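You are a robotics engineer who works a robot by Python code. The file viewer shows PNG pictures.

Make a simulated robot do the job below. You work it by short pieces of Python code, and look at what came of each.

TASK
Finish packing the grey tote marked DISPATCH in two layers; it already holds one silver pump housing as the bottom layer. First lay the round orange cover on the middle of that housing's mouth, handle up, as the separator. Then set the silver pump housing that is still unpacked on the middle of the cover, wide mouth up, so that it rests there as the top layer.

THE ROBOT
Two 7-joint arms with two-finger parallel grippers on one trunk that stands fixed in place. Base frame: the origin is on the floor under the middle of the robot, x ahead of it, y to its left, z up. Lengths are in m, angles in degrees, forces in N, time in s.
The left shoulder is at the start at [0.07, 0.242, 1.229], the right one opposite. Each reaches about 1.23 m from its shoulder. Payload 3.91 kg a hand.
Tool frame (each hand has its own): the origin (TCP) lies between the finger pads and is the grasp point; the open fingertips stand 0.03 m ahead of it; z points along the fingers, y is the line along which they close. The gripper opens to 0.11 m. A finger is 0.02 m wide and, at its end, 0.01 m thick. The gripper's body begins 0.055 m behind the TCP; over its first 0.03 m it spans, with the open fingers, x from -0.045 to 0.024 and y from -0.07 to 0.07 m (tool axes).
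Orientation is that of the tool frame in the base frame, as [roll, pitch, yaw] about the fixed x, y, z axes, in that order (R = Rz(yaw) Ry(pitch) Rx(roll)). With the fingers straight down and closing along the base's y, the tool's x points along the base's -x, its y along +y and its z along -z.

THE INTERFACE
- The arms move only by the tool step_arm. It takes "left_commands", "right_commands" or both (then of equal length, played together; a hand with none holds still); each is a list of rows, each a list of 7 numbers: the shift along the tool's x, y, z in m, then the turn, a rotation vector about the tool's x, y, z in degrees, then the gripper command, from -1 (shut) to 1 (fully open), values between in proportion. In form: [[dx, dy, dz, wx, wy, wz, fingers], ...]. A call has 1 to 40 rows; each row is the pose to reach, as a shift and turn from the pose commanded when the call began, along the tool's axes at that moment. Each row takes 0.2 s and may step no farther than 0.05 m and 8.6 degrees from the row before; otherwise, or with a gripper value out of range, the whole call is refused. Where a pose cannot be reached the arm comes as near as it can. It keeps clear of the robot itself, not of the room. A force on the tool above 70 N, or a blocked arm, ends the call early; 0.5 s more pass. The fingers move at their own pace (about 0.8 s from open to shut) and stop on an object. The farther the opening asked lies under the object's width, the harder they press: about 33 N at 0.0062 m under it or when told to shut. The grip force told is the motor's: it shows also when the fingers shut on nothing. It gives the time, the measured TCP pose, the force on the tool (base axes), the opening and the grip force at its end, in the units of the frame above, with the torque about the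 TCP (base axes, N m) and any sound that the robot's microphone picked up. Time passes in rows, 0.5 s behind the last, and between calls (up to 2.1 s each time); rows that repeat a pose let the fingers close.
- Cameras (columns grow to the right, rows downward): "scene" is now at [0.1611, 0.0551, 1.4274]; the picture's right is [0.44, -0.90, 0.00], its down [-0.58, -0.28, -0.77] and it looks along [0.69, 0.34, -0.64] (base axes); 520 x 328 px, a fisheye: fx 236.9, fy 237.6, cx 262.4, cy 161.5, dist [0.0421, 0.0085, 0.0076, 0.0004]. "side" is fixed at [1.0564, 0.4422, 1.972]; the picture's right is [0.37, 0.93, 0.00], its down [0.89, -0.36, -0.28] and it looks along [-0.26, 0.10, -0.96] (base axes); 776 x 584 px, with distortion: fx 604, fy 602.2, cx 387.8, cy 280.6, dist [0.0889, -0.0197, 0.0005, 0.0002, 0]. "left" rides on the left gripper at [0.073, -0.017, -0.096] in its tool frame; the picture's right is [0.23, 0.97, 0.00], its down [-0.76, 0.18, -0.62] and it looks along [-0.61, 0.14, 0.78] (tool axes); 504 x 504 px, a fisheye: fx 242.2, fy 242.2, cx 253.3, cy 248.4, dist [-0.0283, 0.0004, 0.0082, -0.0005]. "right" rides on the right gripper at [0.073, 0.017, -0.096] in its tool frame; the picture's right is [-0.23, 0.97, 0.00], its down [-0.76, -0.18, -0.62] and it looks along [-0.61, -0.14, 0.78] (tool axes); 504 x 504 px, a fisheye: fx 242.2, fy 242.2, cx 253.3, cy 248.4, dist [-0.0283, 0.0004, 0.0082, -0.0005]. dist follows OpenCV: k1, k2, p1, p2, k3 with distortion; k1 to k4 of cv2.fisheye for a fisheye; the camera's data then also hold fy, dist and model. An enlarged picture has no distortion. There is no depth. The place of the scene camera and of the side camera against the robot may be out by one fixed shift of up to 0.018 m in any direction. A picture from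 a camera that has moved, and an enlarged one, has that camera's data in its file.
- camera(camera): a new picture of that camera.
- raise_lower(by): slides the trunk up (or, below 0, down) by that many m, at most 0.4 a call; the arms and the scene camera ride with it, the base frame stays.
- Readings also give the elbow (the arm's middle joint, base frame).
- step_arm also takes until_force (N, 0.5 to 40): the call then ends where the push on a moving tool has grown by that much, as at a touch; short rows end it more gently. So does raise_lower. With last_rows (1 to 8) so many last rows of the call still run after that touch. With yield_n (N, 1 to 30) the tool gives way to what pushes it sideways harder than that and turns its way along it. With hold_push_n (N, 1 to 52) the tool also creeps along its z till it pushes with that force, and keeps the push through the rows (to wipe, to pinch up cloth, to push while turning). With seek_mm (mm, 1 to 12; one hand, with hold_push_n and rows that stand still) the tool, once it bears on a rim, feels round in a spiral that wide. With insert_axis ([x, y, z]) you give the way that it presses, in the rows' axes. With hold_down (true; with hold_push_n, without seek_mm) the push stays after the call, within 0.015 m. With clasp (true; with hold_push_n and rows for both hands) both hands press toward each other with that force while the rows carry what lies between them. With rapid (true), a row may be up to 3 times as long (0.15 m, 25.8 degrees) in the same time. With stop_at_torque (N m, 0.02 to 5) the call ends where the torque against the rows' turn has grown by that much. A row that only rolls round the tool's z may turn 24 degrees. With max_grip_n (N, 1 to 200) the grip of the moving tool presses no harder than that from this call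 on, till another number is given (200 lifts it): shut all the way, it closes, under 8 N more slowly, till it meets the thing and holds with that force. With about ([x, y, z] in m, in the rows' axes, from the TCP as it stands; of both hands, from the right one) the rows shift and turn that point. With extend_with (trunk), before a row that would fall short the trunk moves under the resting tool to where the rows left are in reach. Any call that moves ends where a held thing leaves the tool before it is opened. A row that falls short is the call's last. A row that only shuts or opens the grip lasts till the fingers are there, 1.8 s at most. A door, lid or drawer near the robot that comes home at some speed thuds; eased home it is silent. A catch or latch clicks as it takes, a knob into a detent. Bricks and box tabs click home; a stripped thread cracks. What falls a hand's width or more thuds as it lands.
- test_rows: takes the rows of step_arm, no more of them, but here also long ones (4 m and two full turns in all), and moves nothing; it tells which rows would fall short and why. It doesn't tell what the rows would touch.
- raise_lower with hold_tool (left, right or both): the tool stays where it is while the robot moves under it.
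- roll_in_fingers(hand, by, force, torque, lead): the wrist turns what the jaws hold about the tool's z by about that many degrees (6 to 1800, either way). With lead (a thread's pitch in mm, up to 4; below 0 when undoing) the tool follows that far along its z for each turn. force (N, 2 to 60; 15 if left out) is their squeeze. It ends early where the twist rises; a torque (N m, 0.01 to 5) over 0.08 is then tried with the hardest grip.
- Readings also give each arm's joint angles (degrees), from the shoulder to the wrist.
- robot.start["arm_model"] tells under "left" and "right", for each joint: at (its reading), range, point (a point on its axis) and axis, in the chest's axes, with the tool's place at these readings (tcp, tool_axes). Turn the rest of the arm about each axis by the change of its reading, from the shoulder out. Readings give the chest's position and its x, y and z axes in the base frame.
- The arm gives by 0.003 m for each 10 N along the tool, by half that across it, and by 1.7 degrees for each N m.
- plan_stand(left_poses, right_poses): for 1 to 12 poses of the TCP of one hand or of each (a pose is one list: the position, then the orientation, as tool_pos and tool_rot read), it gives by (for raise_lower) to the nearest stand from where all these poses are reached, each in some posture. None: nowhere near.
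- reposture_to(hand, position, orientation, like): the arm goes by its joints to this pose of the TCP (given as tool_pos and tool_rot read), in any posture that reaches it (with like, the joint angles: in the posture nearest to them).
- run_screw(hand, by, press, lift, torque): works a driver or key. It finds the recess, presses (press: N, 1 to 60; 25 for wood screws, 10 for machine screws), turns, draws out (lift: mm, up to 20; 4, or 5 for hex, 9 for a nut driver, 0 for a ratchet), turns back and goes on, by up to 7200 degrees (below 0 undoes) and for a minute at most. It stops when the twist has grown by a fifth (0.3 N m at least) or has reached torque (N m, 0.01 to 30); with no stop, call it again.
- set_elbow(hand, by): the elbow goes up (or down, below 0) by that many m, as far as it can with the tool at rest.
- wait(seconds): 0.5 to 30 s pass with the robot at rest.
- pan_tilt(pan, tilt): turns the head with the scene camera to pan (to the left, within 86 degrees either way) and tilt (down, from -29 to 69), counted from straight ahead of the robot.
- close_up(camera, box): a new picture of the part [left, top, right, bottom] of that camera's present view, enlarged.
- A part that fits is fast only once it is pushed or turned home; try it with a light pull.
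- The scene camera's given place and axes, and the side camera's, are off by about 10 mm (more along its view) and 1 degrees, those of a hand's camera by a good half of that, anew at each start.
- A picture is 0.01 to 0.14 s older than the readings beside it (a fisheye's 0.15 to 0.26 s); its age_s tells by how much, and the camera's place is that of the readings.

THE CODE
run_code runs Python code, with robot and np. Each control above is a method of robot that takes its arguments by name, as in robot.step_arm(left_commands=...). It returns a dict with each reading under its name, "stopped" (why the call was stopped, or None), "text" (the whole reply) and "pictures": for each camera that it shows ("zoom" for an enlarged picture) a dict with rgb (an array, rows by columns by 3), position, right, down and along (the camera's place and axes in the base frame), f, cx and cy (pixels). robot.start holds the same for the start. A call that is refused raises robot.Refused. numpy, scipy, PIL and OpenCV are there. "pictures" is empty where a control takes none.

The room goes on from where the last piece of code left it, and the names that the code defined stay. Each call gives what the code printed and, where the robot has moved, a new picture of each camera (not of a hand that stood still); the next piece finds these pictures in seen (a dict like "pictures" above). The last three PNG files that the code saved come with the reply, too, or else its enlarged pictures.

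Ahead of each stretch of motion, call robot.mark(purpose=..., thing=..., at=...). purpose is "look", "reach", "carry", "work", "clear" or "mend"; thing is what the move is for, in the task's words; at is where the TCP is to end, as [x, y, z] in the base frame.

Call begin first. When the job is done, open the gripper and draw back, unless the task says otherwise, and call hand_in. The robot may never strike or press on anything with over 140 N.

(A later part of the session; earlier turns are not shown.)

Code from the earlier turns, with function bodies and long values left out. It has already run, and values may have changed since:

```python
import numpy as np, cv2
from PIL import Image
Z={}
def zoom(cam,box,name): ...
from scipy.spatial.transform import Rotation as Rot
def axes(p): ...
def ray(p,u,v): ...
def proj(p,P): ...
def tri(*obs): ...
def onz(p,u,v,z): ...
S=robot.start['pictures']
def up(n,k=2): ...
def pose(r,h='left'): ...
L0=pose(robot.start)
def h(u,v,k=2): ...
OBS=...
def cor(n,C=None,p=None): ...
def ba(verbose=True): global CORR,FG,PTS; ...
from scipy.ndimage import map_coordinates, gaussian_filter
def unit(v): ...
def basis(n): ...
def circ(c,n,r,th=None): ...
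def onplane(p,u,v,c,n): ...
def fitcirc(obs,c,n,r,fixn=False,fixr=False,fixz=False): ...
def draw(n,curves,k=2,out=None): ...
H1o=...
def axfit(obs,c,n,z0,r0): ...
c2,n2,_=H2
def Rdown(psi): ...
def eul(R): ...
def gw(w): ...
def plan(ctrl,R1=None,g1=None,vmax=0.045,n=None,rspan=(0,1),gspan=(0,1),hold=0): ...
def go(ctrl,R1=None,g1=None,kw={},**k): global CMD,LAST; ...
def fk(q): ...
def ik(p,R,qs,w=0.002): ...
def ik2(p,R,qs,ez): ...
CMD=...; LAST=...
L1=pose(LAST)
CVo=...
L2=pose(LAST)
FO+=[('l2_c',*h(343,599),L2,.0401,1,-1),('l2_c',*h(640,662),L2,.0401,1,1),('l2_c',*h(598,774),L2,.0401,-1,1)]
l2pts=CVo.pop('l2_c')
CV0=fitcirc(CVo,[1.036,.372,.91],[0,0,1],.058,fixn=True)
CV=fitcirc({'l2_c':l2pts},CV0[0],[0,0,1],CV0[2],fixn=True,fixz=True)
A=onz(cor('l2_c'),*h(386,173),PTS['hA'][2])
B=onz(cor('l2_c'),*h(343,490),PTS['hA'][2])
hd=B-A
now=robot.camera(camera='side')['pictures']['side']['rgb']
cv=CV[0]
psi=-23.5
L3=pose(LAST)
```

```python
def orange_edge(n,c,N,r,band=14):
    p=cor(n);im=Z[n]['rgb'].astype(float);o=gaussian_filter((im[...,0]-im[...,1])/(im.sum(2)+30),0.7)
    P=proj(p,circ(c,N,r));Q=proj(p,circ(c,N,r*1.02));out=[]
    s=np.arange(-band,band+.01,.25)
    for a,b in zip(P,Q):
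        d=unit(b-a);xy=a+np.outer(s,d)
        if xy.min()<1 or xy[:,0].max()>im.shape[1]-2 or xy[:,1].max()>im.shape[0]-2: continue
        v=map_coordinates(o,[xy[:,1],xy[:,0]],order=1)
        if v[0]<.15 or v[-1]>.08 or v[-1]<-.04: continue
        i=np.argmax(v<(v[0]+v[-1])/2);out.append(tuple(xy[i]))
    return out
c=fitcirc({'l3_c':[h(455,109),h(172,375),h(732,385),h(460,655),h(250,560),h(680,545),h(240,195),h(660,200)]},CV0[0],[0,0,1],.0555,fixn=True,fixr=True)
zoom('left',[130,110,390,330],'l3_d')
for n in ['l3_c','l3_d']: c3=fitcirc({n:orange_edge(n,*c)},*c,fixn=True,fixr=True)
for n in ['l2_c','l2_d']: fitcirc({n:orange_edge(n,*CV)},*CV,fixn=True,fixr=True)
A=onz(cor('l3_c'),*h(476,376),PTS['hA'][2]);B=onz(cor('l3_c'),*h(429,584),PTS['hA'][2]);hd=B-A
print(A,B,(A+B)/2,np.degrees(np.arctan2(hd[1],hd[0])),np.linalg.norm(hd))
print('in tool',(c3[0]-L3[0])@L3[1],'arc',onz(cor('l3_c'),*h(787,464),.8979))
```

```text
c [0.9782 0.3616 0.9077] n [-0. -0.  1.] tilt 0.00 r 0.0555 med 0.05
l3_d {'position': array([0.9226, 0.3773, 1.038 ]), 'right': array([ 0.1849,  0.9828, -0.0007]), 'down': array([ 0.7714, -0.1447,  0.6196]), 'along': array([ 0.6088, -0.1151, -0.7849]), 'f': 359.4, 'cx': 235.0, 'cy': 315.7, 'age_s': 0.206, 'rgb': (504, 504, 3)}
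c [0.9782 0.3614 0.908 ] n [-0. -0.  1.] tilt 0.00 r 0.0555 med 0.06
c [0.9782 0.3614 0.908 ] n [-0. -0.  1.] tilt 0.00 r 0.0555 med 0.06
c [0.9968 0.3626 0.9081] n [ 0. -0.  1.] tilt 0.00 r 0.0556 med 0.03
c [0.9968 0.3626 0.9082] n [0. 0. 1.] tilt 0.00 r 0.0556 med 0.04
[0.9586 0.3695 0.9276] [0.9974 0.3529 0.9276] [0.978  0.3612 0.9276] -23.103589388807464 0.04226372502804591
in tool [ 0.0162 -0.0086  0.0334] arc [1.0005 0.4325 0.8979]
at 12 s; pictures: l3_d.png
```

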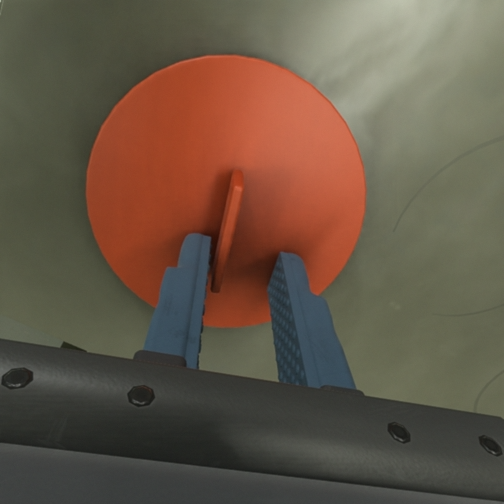

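```python
robot.mark(purpose='reach',thing='round orange cover',at=[0.9785,0.3616,0.9425])
go([[0.9785,0.3616,0.9425]],Rdown(-23.1),vmax=0.012)
L4=pose(LAST)
zoom('left',[130,110,390,330],'l4_c')
c4=fitcirc({'l4_c':orange_edge('l4_c',*c3)},*c3,fixn=True,fixr=True);d=(c4[0]-L4[0])@L4[1];print('in tool',d)
if np.hypot(d[0],d[1])<0.003:
    r=robot.step_arm(left_commands=[[0,0,0,0,0,0,-1]]);CMD[2]=-1;LAST=r;print(r['text'])
    L5=pose(r);zoom('left',[130,110,390,330],'l5_c');up('l5_c')
    c5=fitcirc({'l5_c':orange_edge('l5_c',*c3)},*c3,fixr=True);print('in tool',(c5[0]-L5[0])@L5[1],c5[1]@L5[1])
```

```text
2 rows; stopped: None | aim [0.9785 0.3616 0.9425] [180.    0.  156.9]
clock: 13.8
left_tool_pos: [0.9796, 0.3627, 0.9437]
left_tool_rot: [179.9, 0.1, 156.8]
left_wrist_force: [0.9, -0.2, -0.1]
left_ft_torque: [0.0, 0.0, 0.01]
left_width: 0.0253
left_finger_force: 0.0
left_joint angles: [82.4, 39.6, -85.8, 67.5, 84.3, -86.6, 4.6]
left_elbow: [0.5064, 0.5607, 1.1734]
right_tool_pos: [0.794, 0.0311, 1.2576]
right_tool_rot: [-179.8, -0.1, 180.0]
right_wrist_force: [-0.5, 0.0, 0.6]
right_ft_torque: [0.02, -0.01, -0.03]
right_width: 0.11
right_finger_force: 0.0
right_joint angles: [94.0, 20.5, -70.7, 89.7, -86.7, 110.5, -109.7]
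right_elbow: [0.589, -0.3973, 1.2796]
left joints allow a turn about the tool's z of: [170.0, -170.0]
trunk travel left (down, up): [-0.674, 0.266]
chest position: [0.0143, 0.0033, 1.2298]
chest axes: [[0.9999, 0.0001, -0.0118], [-0.0001, 1.0, -0.0022], [0.0118, 0.0022, 0.9999]]
head pan, tilt: [26.2, 39.3]
l4_c {'position': array([0.9052, 0.3738, 1.0393]), 'right': array([0.1758, 0.9844, 0.002 ]), 'down': array([ 0.7696, -0.1388,  0.6232]), 'along': array([ 0.6138, -0.108 , -0.782 ]), 'f': 359.4, 'cx': 235.0, 'cy': 315.7, 'age_s': 0.176, 'rgb': (504, 504, 3)}
c [0.9793 0.3608 0.9089] n [-0. -0.  1.] tilt 0.00 r 0.0555 med 0.11
in tool [-0.0004 -0.0019  0.0347]
clock: 14.5
left_tool_pos: [0.98, 0.3623, 0.9434]
left_tool_rot: [-180.0, 0.0, 156.8]
left_wrist_force: [0.0, -0.3, -0.4]
left_mean force: [0.2, 0.05, 0.42]
left_ft_torque: [0.01, 0.02, -0.01]
left_width: 0.0025
left_finger_force: 32.8
left_joint angles: [82.4, 39.5, -85.8, 67.3, 84.4, -86.6, 4.5]
left_elbow: [0.5093, 0.5589, 1.1726]
right_tool_pos: [0.794, 0.031, 1.2576]
right_tool_rot: [-179.8, -0.1, 180.0]
right_wrist_force: [-0.6, -0.4, -0.1]
right_mean force: [0.05, -0.02, -0.06]
right_ft_torque: [0.0, 0.01, 0.0]
right_width: 0.11
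right_finger_force: 0.1
right_joint angles: [94.0, 20.5, -70.7, 89.7, -86.7, 110.5, -109.7]
right_elbow: [0.589, -0.3973, 1.2796]
left joints allow a turn about the tool's z of: [170.0, -170.0]
trunk travel left (down, up): [-0.674, 0.266]
chest position: [0.0143, 0.0033, 1.2298]
chest axes: [[0.9999, 0.0, -0.0118], [0.0, 1.0, -0.0022], [0.0118, 0.0022, 0.9999]]
head pan, tilt: [26.2, 39.3]
l5_c {'position': array([0.9057, 0.3735, 1.0392]), 'right': array([0.1759, 0.9844, 0.001 ]), 'down': array([ 0.7707, -0.1383,  0.622 ]), 'along': array([ 0.6124, -0.1086, -0.783 ]), 'f': 359.4, 'cx': 235.0, 'cy': 315.7, 'age_s': 0.177, 'rgb': (504, 504, 3)}
c [0.98   0.3609 0.9079] n [-0.0138 -0.0036  0.9999] tilt 0.82 r 0.0555 med 0.05
in tool [-0.0005 -0.0013  0.0355] [ 0.0113 -0.0087 -0.9999]
at 15 s; pictures: scene, left, side, l4_c.png, l5_c.png
```

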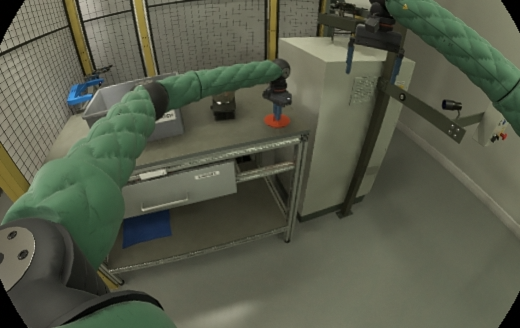

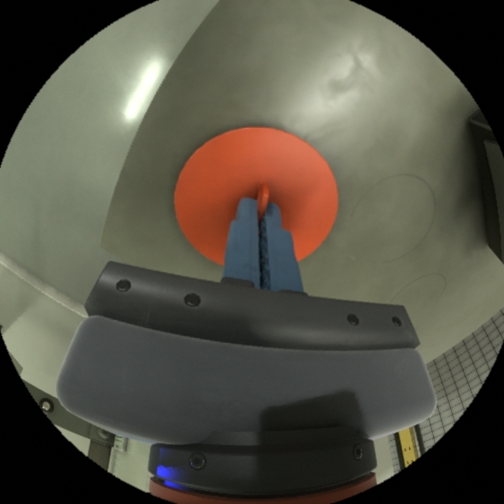

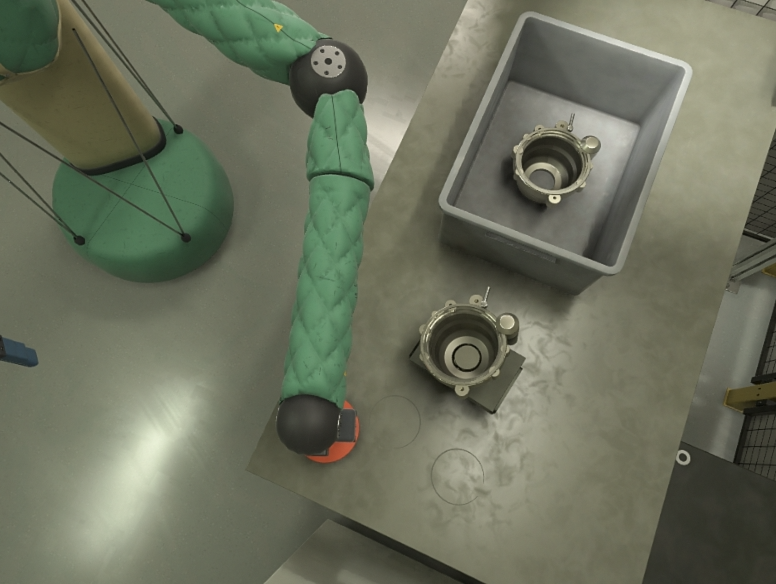

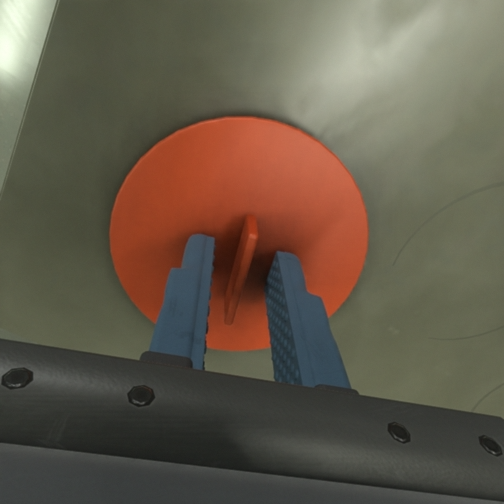

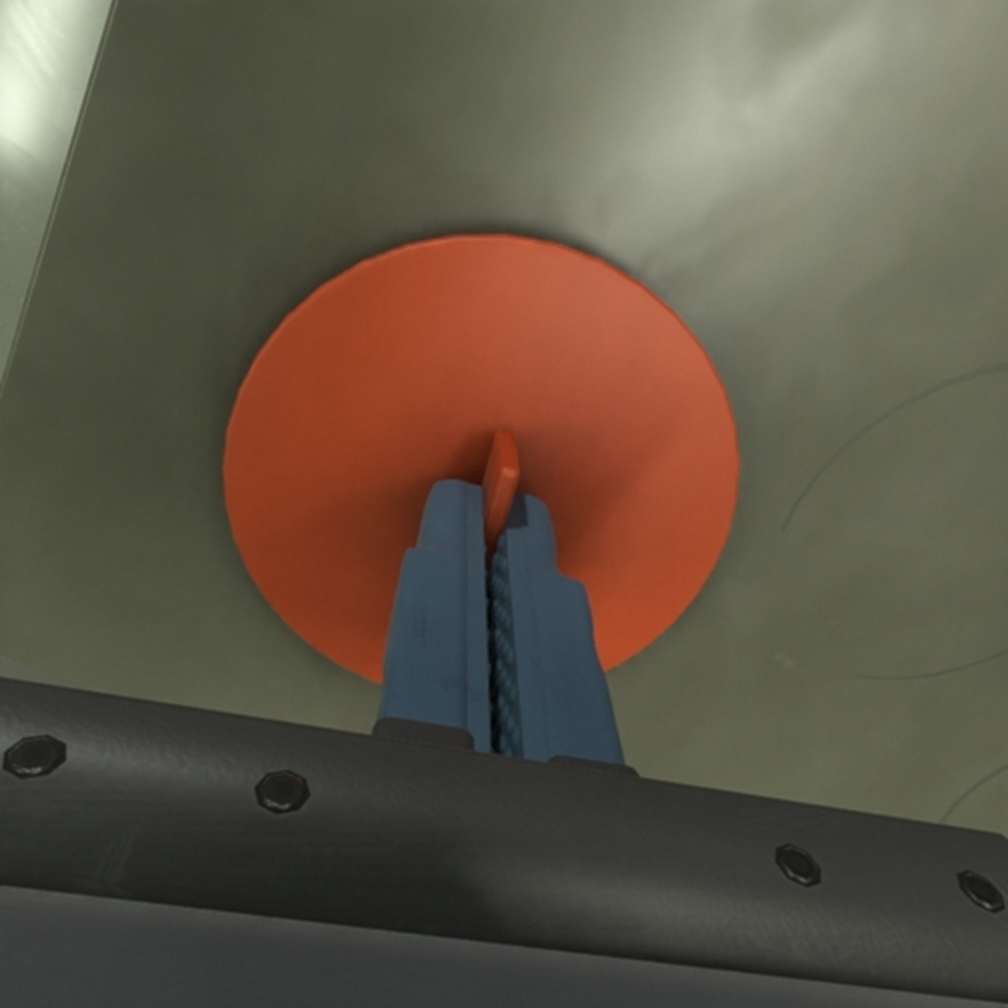

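```python
H1o['l1_h1']=[h(500,371),h(633,470),h(280,817),h(152,710),h(400,785),h(250,510)]
H1=fitcirc(H1o,[.70,.9,.99],[0,0,1],.065,fixn=True);c1=H1[0]
ctrl=[[0.9785,0.3616,1.24],[0.90,0.44,1.24],[c1[0],c1[1],1.29],[c1[0],c1[1],1.095]]
rows,end,X=plan(ctrl)
for x in X: print(x,np.linalg.norm((x-c2)[:2]).round(3),np.linalg.norm(x[:2]-[.74,.66]).round(3))
t=robot.test_rows(left_commands=rows)['text'];print(t,len(rows))
near=[x[2] for x in X if np.linalg.norm((x-c2)[:2])<.18 or np.linalg.norm(x[:2]-[.77,.69])<.12];print(min(near))
if 'every row' in t and min(near)>1.17:
    robot.mark(purpose='carry',thing='round orange cover',at=[float(c1[0]),float(c1[1]),1.016])
    go(ctrl);L6=pose(LAST)
    zoom('left',[150,60,360,270],'l6_c');up('l6_c');zoom('side',[490,80,640,230],'s6_h1');up('s6_h1')
```

```text
c [0.7009 0.9004 0.9881] n [-0. -0.  1.] tilt 0.00 r 0.0658 med 0.50
[0.9785 0.3616 0.9455] 0.25 0.382
[0.9785 0.3616 0.9541] 0.25 0.382
[0.9783 0.3618 0.9679] 0.25 0.382
[0.9778 0.3624 0.9866] 0.249 0.381
[0.9767 0.3637 1.0096] 0.248 0.379
[0.9746 0.3663 1.0365] 0.245 0.376
[0.9708 0.3712 1.0664] 0.24 0.37
[0.9646 0.3798 1.0984] 0.231 0.359
[0.955  0.3942 1.1305] 0.216 0.342
[0.9416 0.4157 1.1598] 0.194 0.317
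[0.9249 0.4438 1.1838] 0.168 0.284
[0.9062 0.4769 1.2019] 0.14 0.247
[0.8866 0.5131 1.2148] 0.115 0.208
[0.8666 0.5511 1.2235] 0.101 0.167
[0.8467 0.59   1.2286] 0.104 0.128
[0.8271 0.6291 1.2308] 0.124 0.092
[0.8081 0.6679 1.2303] 0.152 0.069
[0.7899 0.7058 1.2273] 0.186 0.068
[0.7727 0.7422 1.2218] 0.221 0.088
[0.7567 0.7766 1.2139] 0.255 0.118
[0.7421 0.8083 1.2034] 0.287 0.148
[0.7292 0.8366 1.1902] 0.316 0.177
[0.7185 0.8604 1.1743] 0.34 0.202
[0.7104 0.8787 1.1562] 0.36 0.221
[0.705  0.8909 1.1374] 0.372 0.234
[0.7022 0.8973 1.1201] 0.379 0.24
[0.7011 0.8998 1.1066] 0.382 0.243
[0.7009 0.9004 1.098 ] 0.382 0.244
[0.7009 0.9004 1.095 ] 0.382 0.244
every row is in reach 29
1.1837784519970098
29 rows; stopped: None | aim [0.7009 0.9004 1.095 ] [180.    0.  156.9]
clock: 20.7
left_tool_pos: [0.7, 0.8997, 1.0958]
left_tool_rot: [-180.0, 0.0, 156.8]
left_wrist_force: [0.3, 0.0, -0.6]
left_ft_torque: [0.03, 0.0, 0.02]
left_width: 0.0025
left_finger_force: 33.1
left_joint angles: [90.0, 79.3, -82.1, 69.0, 87.0, -96.7, -33.7]
left_elbow: [0.2069, 0.766, 1.2336]
right_tool_pos: [0.7941, 0.031, 1.2575]
right_tool_rot: [-179.8, -0.1, 180.0]
right_wrist_force: [-0.6, -1.5, 0.1]
right_ft_torque: [0.02, -0.03, -0.02]
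right_width: 0.11
right_finger_force: 0.2
right_joint angles: [94.1, 20.9, -71.2, 89.5, -86.5, 110.0, -110.2]
right_elbow: [0.5837, -0.4006, 1.2794]
left joints allow a turn about the tool's z of: [130.0, -200.0]
trunk travel left (down, up): [-0.674, 0.266]
chest position: [0.0113, 0.0073, 1.23]
chest axes: [[1.0, 0.0, -0.0094], [0.0, 1.0, -0.005], [0.0094, 0.005, 0.9999]]
head pan, tilt: [26.2, 39.3]
l6_c {'position': array([0.6258, 0.9122, 1.192 ]), 'right': array([0.1742, 0.9848, 0.0001]), 'down': array([ 0.7697, -0.1361,  0.6237]), 'along': array([ 0.6142, -0.1086, -0.7816]), 'f': 404.4, 'cx': 246.9, 'cy': 459.3, 'age_s': 0.19, 'rgb': (504, 504, 3)}
s6_h1 {'position': array([1.0564, 0.4422, 1.972 ]), 'right': array([0.374 , 0.9274, 0.    ]), 'down': array([ 0.8907, -0.3592, -0.2786]), 'along': array([-0.2584,  0.1042, -0.9604]), 'f': 2367.6, 'cx': -296.9, 'cy': 779.7, 'age_s': 0.098, 'rgb': (584, 776, 3)}
at 21 s; pictures: scene, left, side, l6_c.png, s6_h1.png
```

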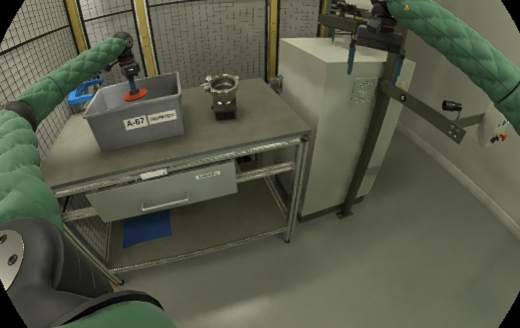

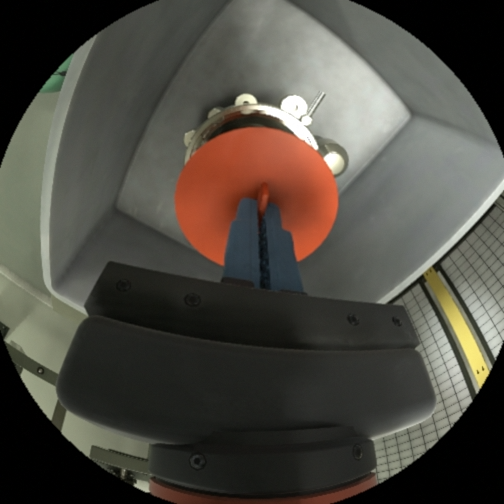

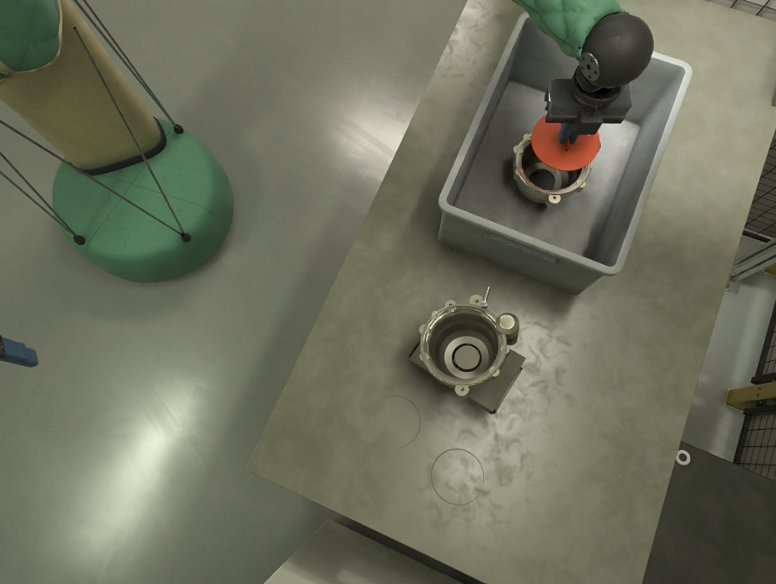

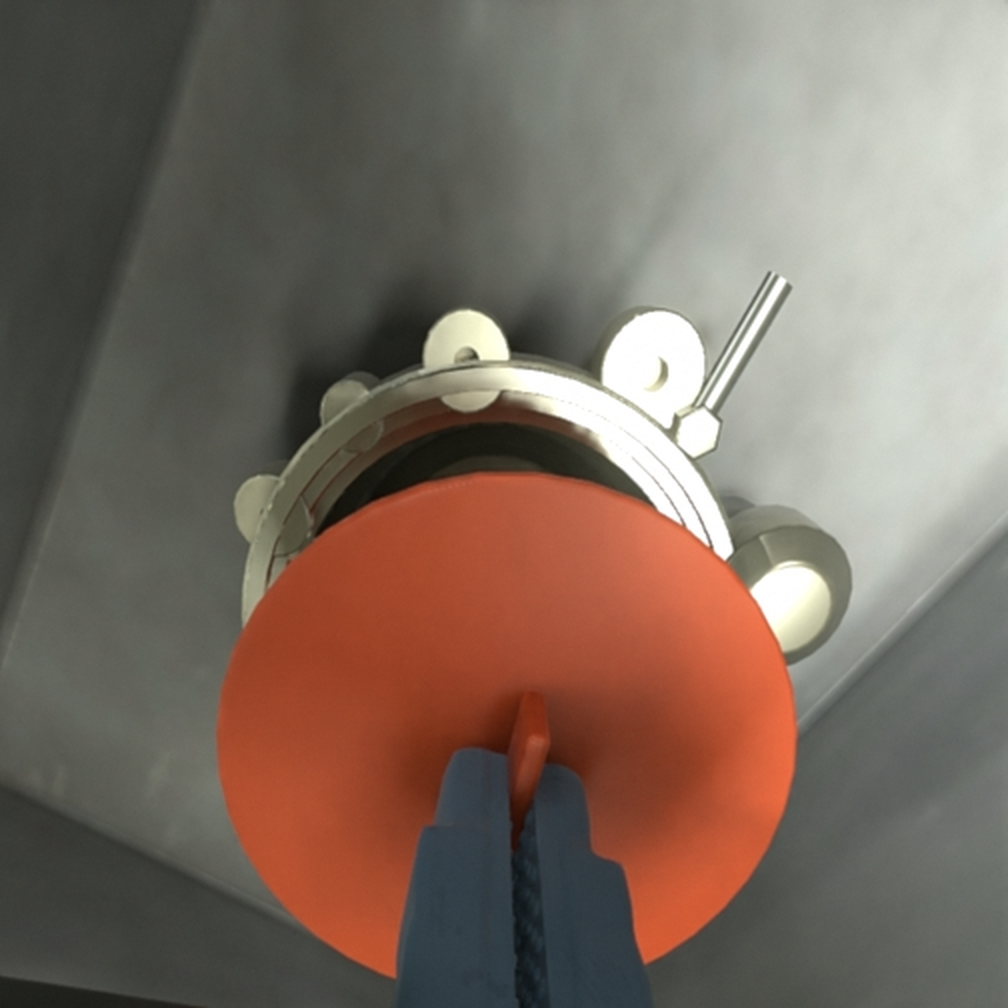

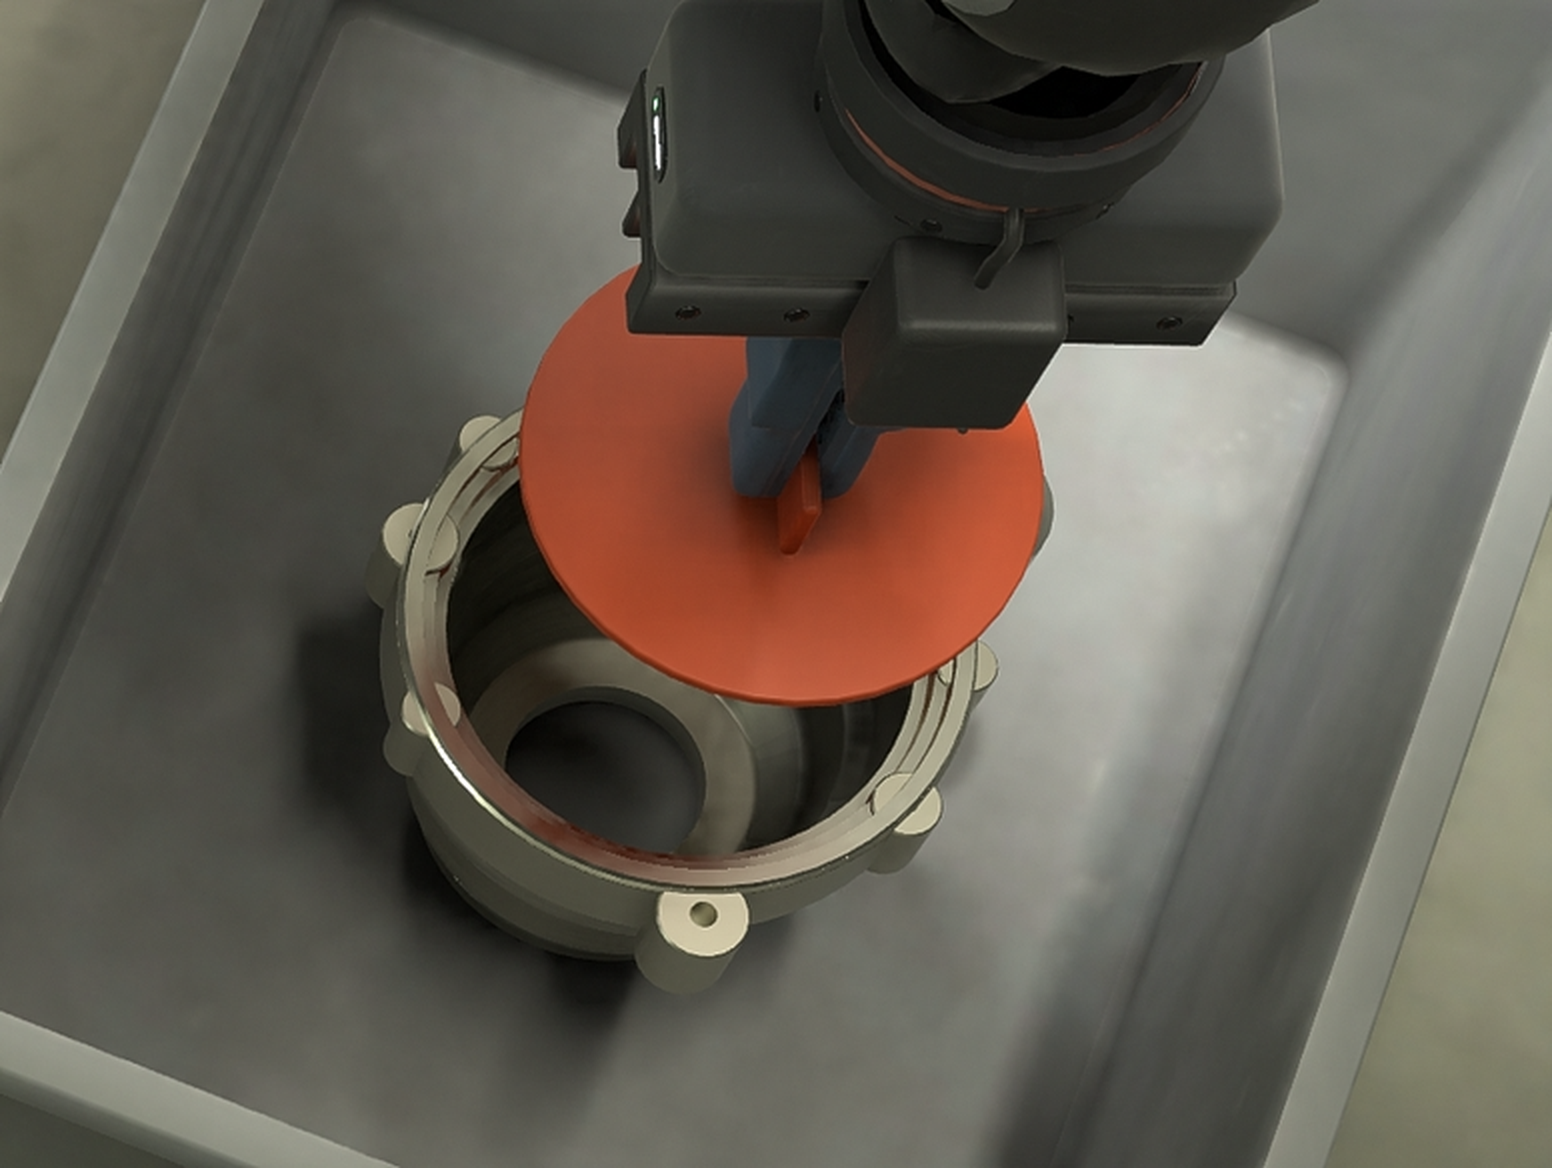

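```python
def toolpose_from(p):
    A=axes(p);U,_,Vt=np.linalg.svd(A);A=U@Vt
    R=A@CT[1].T;return p['position']-R@CT[0],R
_p=[(Z['l_h1'],L0),(Z['l1_h1'],L1),(Z['l3_c'],L3),(Z['l5_c'],L5),(Z['l6_c'],L6)]
for p,L in _p: print((p['position']-L[0])@L[1],eul(L[1].T@axes(p)))
CT=(np.mean([(p['position']-L[0])@L[1] for p,L in _p],0),Rot.from_matrix([L[1].T@axes(p) for p,L in _p]).mean().as_matrix())
def zoom(cam,box,name,k=2):
    r=robot.close_up(camera=cam,box=box);Z[name]=r['pictures']['zoom'];up(name,k);return Z[name]
zoom('left',[150,60,360,270],'l6_d');zoom('side',[490,80,640,230],'s6_d')
print(Z['l6_d']['position'],Z['l6_c']['position'],np.abs(Z['l6_d']['rgb'].astype(int)-Z['l6_c']['rgb']).mean())
print('pred',proj(cor('l6_c'),[PTS['1l2'],PTS['1cap']])*2+.5, proj(cor('s6_h1'),[PTS['1l1']])*2+.5)
OBS['1l2'].append(('l6_c',*h(652,372)))
OBS['1hex']=[('l6_c',*h(698,433)),('s_h1',*h(913,252)),('l1_h1',*h(674,479)),('l_h1',376,221)]
OBS['arc'].append(('l3_c',*h(787,464)));OBS['arc'].append(('l5_c',*h(782,531)))
ba(False)
H1o['l6_c']=[h(480,361),h(242,600),h(305,445),h(733,540),h(600,385),h(400,377)]
H1=fitcirc({k:H1o[k] for k in ['s_h1','l6_c']},[.70,.9,.99],[0,0,1],.065,fixn=True);c1=H1[0]
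g=L6[0]+L6[1]@[0,0,.0355]
E={n:orange_edge(n,g,[0,0,1],.0555,8) for n in ['l6_d','s6_d']}
for n in E: fitcirc({n:E[n]},g,[0,0,1],.0555,fixr=True)
cc=fitcirc(E,g,[0,0,1],.0555);print('in tool',(cc[0]-L6[0])@L6[1],'offset',c1-cc[0])
draw('l6_d',[circ(*H1),circ(*cc),circ(c1-[0,0,.012],[0,0,1],.053)]);draw('s6_d',[circ(*H1),circ(*cc),circ(c1-[0,0,.012],[0,0,1],.053)])
```

```text
[ 0.074  -0.0186 -0.0972] [-38.5295   0.0555  76.88  ]
[ 0.0735 -0.0184 -0.0956] [-38.505    0.1161  76.9103]
[ 0.074  -0.0169 -0.0964] [-38.528    0.1097  76.9554]
[ 0.0727 -0.019  -0.0958] [-38.4617   0.0572  76.9295]
[ 0.0731 -0.0177 -0.0962] [-38.589    0.003   76.8293]
[0.6258 0.9122 1.192 ] [0.6258 0.9122 1.192 ] 14.570017899134962
pred [[669.5334 366.3153]
 [800.5281 601.9035]] [[703.2393 914.8837]]
59.96435177961807 {'s': array([ 0.0073,  0.0037,  0.0053, -0.0021, -0.0079, -0.0029]), 'c': array([ 0.0047,  0.0163, -0.0091, -0.0004,  0.0136,  0.0027]), 'l': array([-0.0015,  0.0026, -0.0099, -0.0001, -0.0007,  0.0004]), 'r': array([ 0.0063,  0.0032,  0.0069, -0.0028, -0.0079,  0.0087])} [0.0094 0.0012 0.03  ]
hA [1.0154 0.3801 0.9296] [0.0007 0.0005 0.002 ]
hB [1.0546 0.3614 0.9293] [0.0008 0.0005 0.0021]
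2l1 [1.0123 0.579  1.0595] [0.0006 0.0005 0.002 ]
2l2 [0.895  0.6559 1.047 ] [0.0005 0.0005 0.0019]
2cap [0.946  0.6808 1.0705] [0.0005 0.0006 0.002 ]
1l1 [0.7655 0.8701 0.9884] [0.0005 0.0006 0.002 ]
1l2 [0.6441 0.9428 0.9885] [0.0004 0.0005 0.002 ]
stA [0.9278 0.5323 0.9494] [0.0005 0.0005 0.002 ]
stB [0.8707 0.617  0.9492] [0.0006 0.0006 0.002 ]
stC [1.0584 0.6206 0.984 ] [0.0007 0.0007 0.0023]
a1 [0.5692 0.8306 1.0205] [0.0005 0.0008 0.0021]
a2 [0.5692 0.8308 0.9752] [0.0006 0.0008 0.0021]
a3 [0.6332 0.7666 0.9754] [0.0005 0.0006 0.002 ]
a4 [0.6333 0.7669 1.0203] [0.0004 0.0005 0.002 ]
d1 [0.7154 0.6825 1.0187] [0.0007 0.0005 0.002 ]
d2 [0.7154 0.6825 0.9788] [0.0007 0.0005 0.002 ]
1cap [0.6971 0.9711 0.9976] [0.0005 0.0011 0.0022]
arc [1.0004 0.4313 0.8998] [0.0005 0.0004 0.002 ]
1hex [0.6559 0.951  0.9956] [0.0004 0.0005 0.002 ]
c [0.7004 0.897  0.9904] n [-0. -0.  1.] tilt 0.00 r 0.0655 med 0.07
c [0.6999 0.8997 1.0619] n [-0.0263  0.0028  0.9997] tilt 1.51 r 0.0555 med 0.10
c [0.7009 0.8984 1.0617] n [ 0.0045 -0.0122  0.9999] tilt 0.74 r 0.0555 med 0.17
c [0.7006 0.8993 1.0605] n [-0.0219 -0.0069  0.9997] tilt 1.31 r 0.0560 med 0.21
in tool [-0.0007 -0.0002  0.0353] offset [-0.0001 -0.0022 -0.0701]
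at 21 s; pictures: s6_d.png, l6_d_o.png, s6_d_o.png
```

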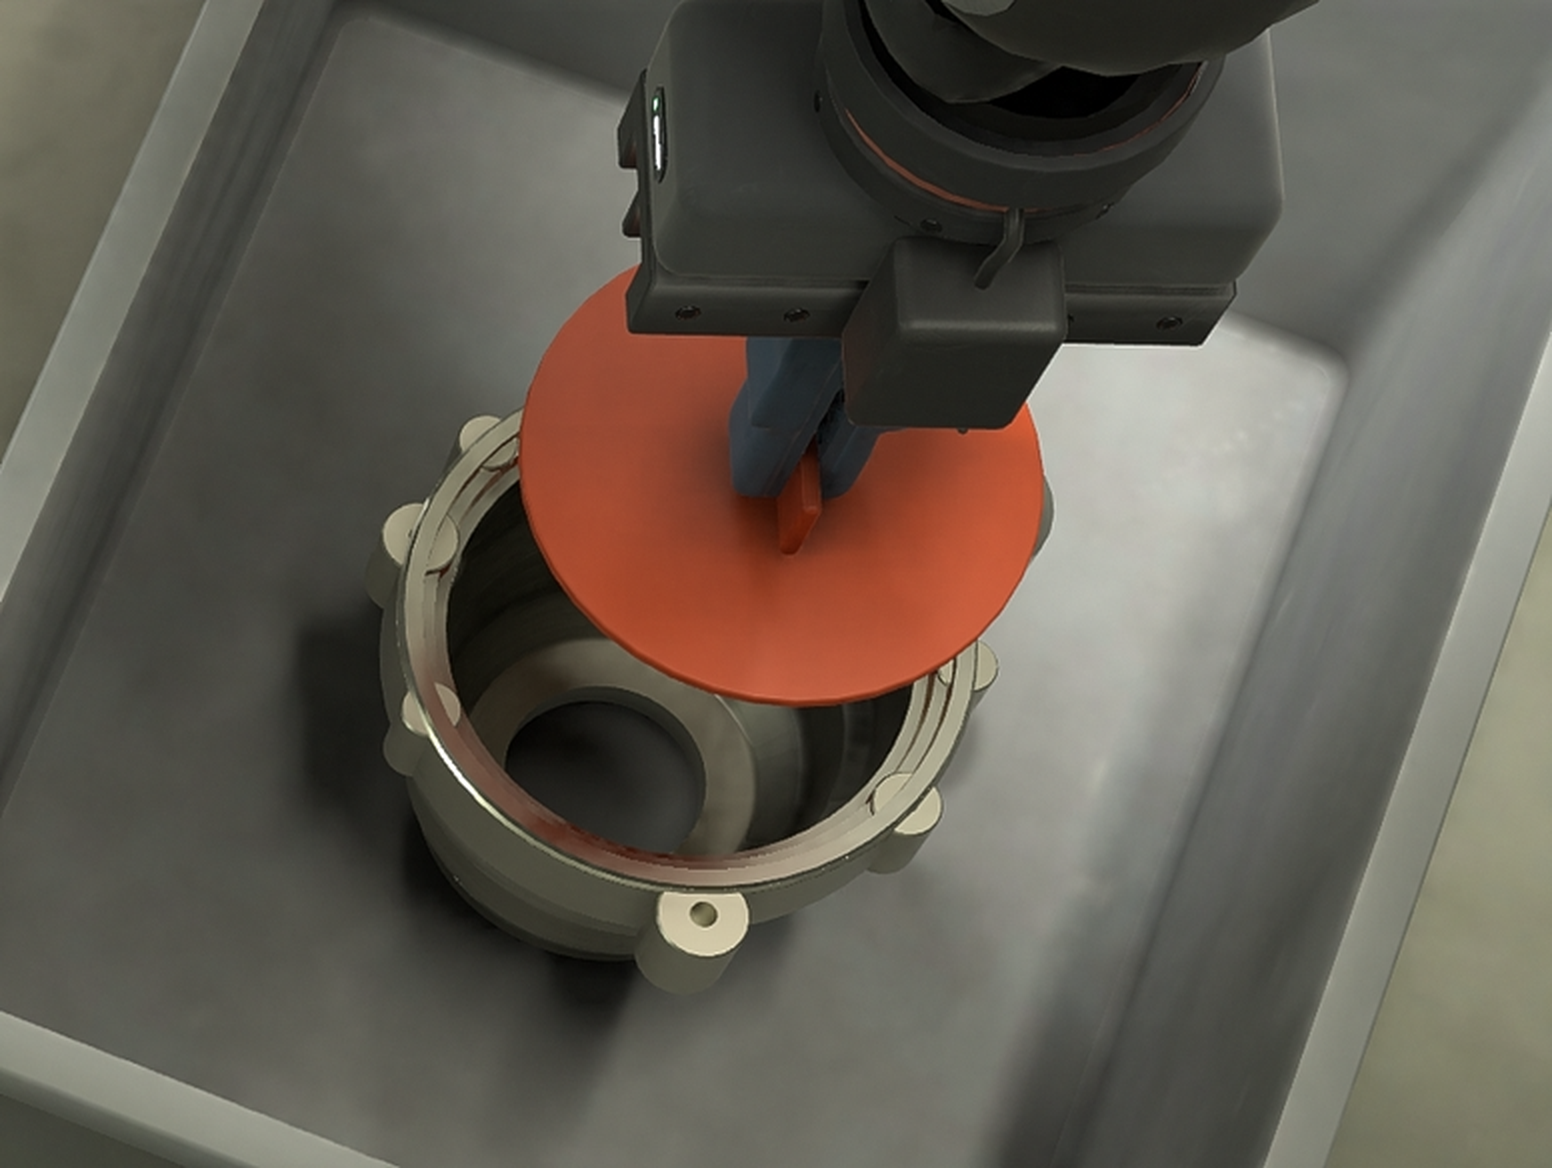

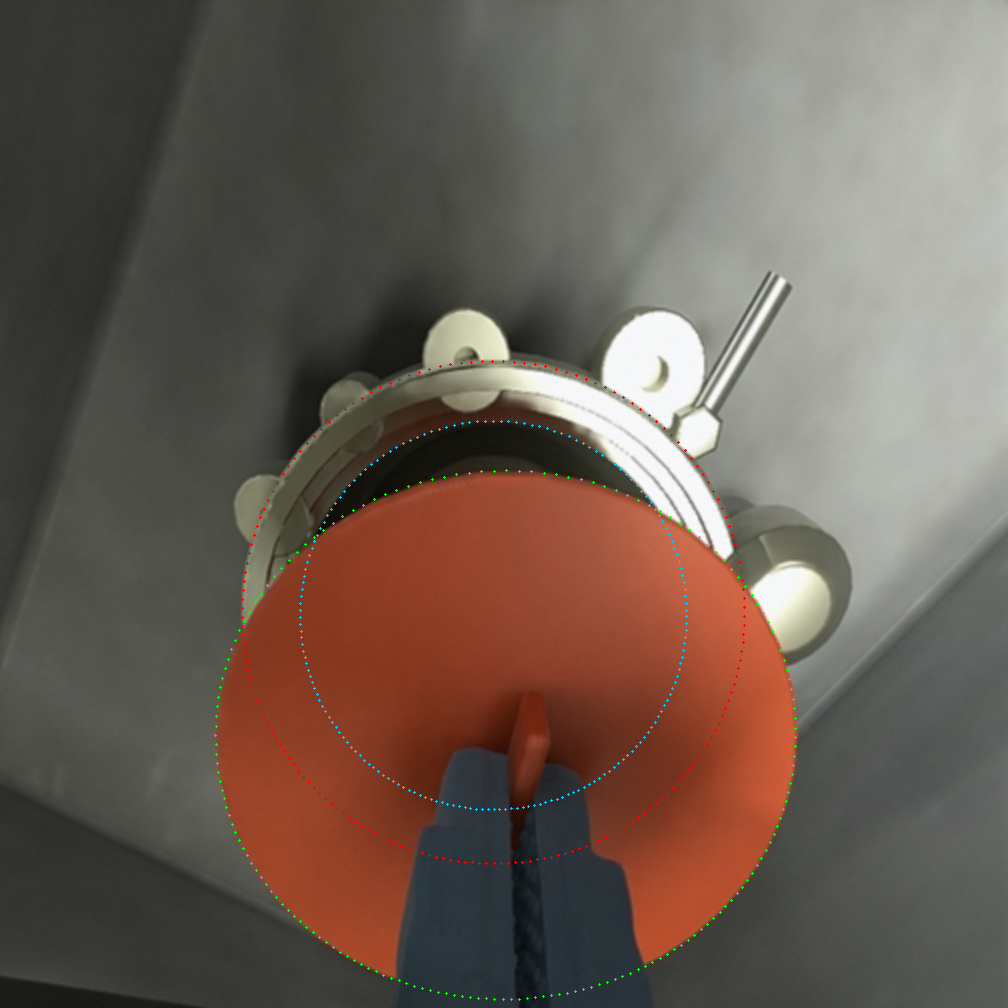

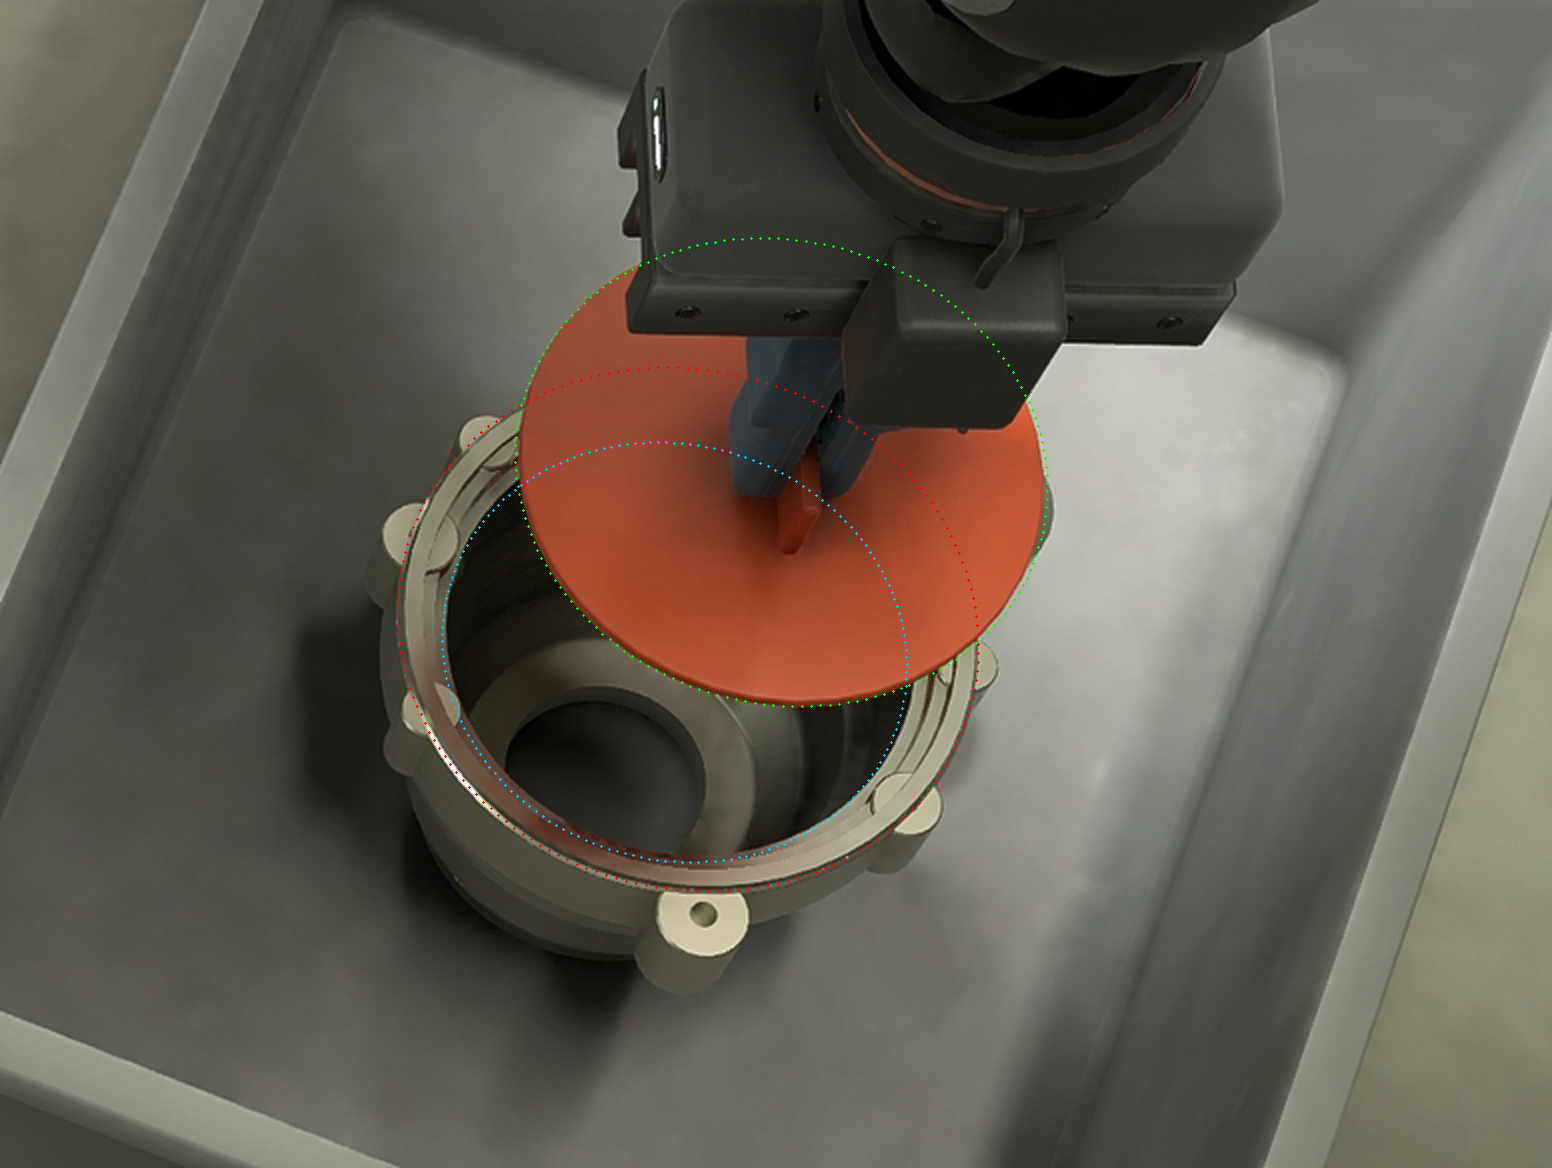

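```python
go([[0.7004,0.8979,1.038]],vmax=0.018)
L7=pose(LAST)
zoom('left',[140,80,380,320],'l7');zoom('side',[495,105,615,220],'s7')
g=L7[0]+L7[1]@[0,0,.0355]
E={n:orange_edge(n,g,[0,0,1],.0555,8) for n in ['l7','s7']}
cc=fitcirc(E,g,[0,0,1],.0555);print('in tool',(cc[0]-L7[0])@L7[1],'offset',c1-cc[0])
for n in E: draw(n,[circ(*H1),circ(*cc)])
```

```text
5 rows; stopped: None | aim [0.7004 0.8979 1.038 ] [180.    0.  156.9]
clock: 22.1
left_tool_pos: [0.7007, 0.8988, 1.0363]
left_tool_rot: [-180.0, 0.0, 156.8]
left_wrist_force: [0.1, -0.2, 0.2]
left_ft_torque: [0.0, -0.03, -0.01]
left_width: 0.0025
left_finger_force: 33.3
left_joint angles: [86.4, 79.6, -84.8, 69.4, 88.6, -90.8, -33.5]
left_elbow: [0.2042, 0.7672, 1.226]
right_tool_pos: [0.7941, 0.0311, 1.2575]
right_tool_rot: [-179.9, -0.1, 180.0]
right_wrist_force: [-1.0, 1.0, -0.5]
right_ft_torque: [0.0, -0.01, 0.01]
right_width: 0.11
right_finger_force: 0.0
right_joint angles: [93.8, 20.9, -70.9, 89.6, -86.7, 110.1, -110.1]
right_elbow: [0.5859, -0.4039, 1.2789]
left joints allow a turn about the tool's z of: [130.0, -200.0]
trunk travel left (down, up): [-0.674, 0.266]
chest position: [0.0111, 0.0061, 1.231]
chest axes: [[1.0, 0.0, -0.0094], [0.0, 1.0, -0.005], [0.0094, 0.005, 0.9999]]
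head pan, tilt: [26.2, 39.3]
c [0.702  0.8981 1.0016] n [-0.0047 -0.0113  0.9999] tilt 0.70 r 0.0558 med 0.19
in tool [-0.0015 -0.0002  0.0347] offset [-0.0016 -0.0011 -0.0112]
at 22 s; pictures: scene, left, side, s7.png, l7_o.png, s7_o.png
```

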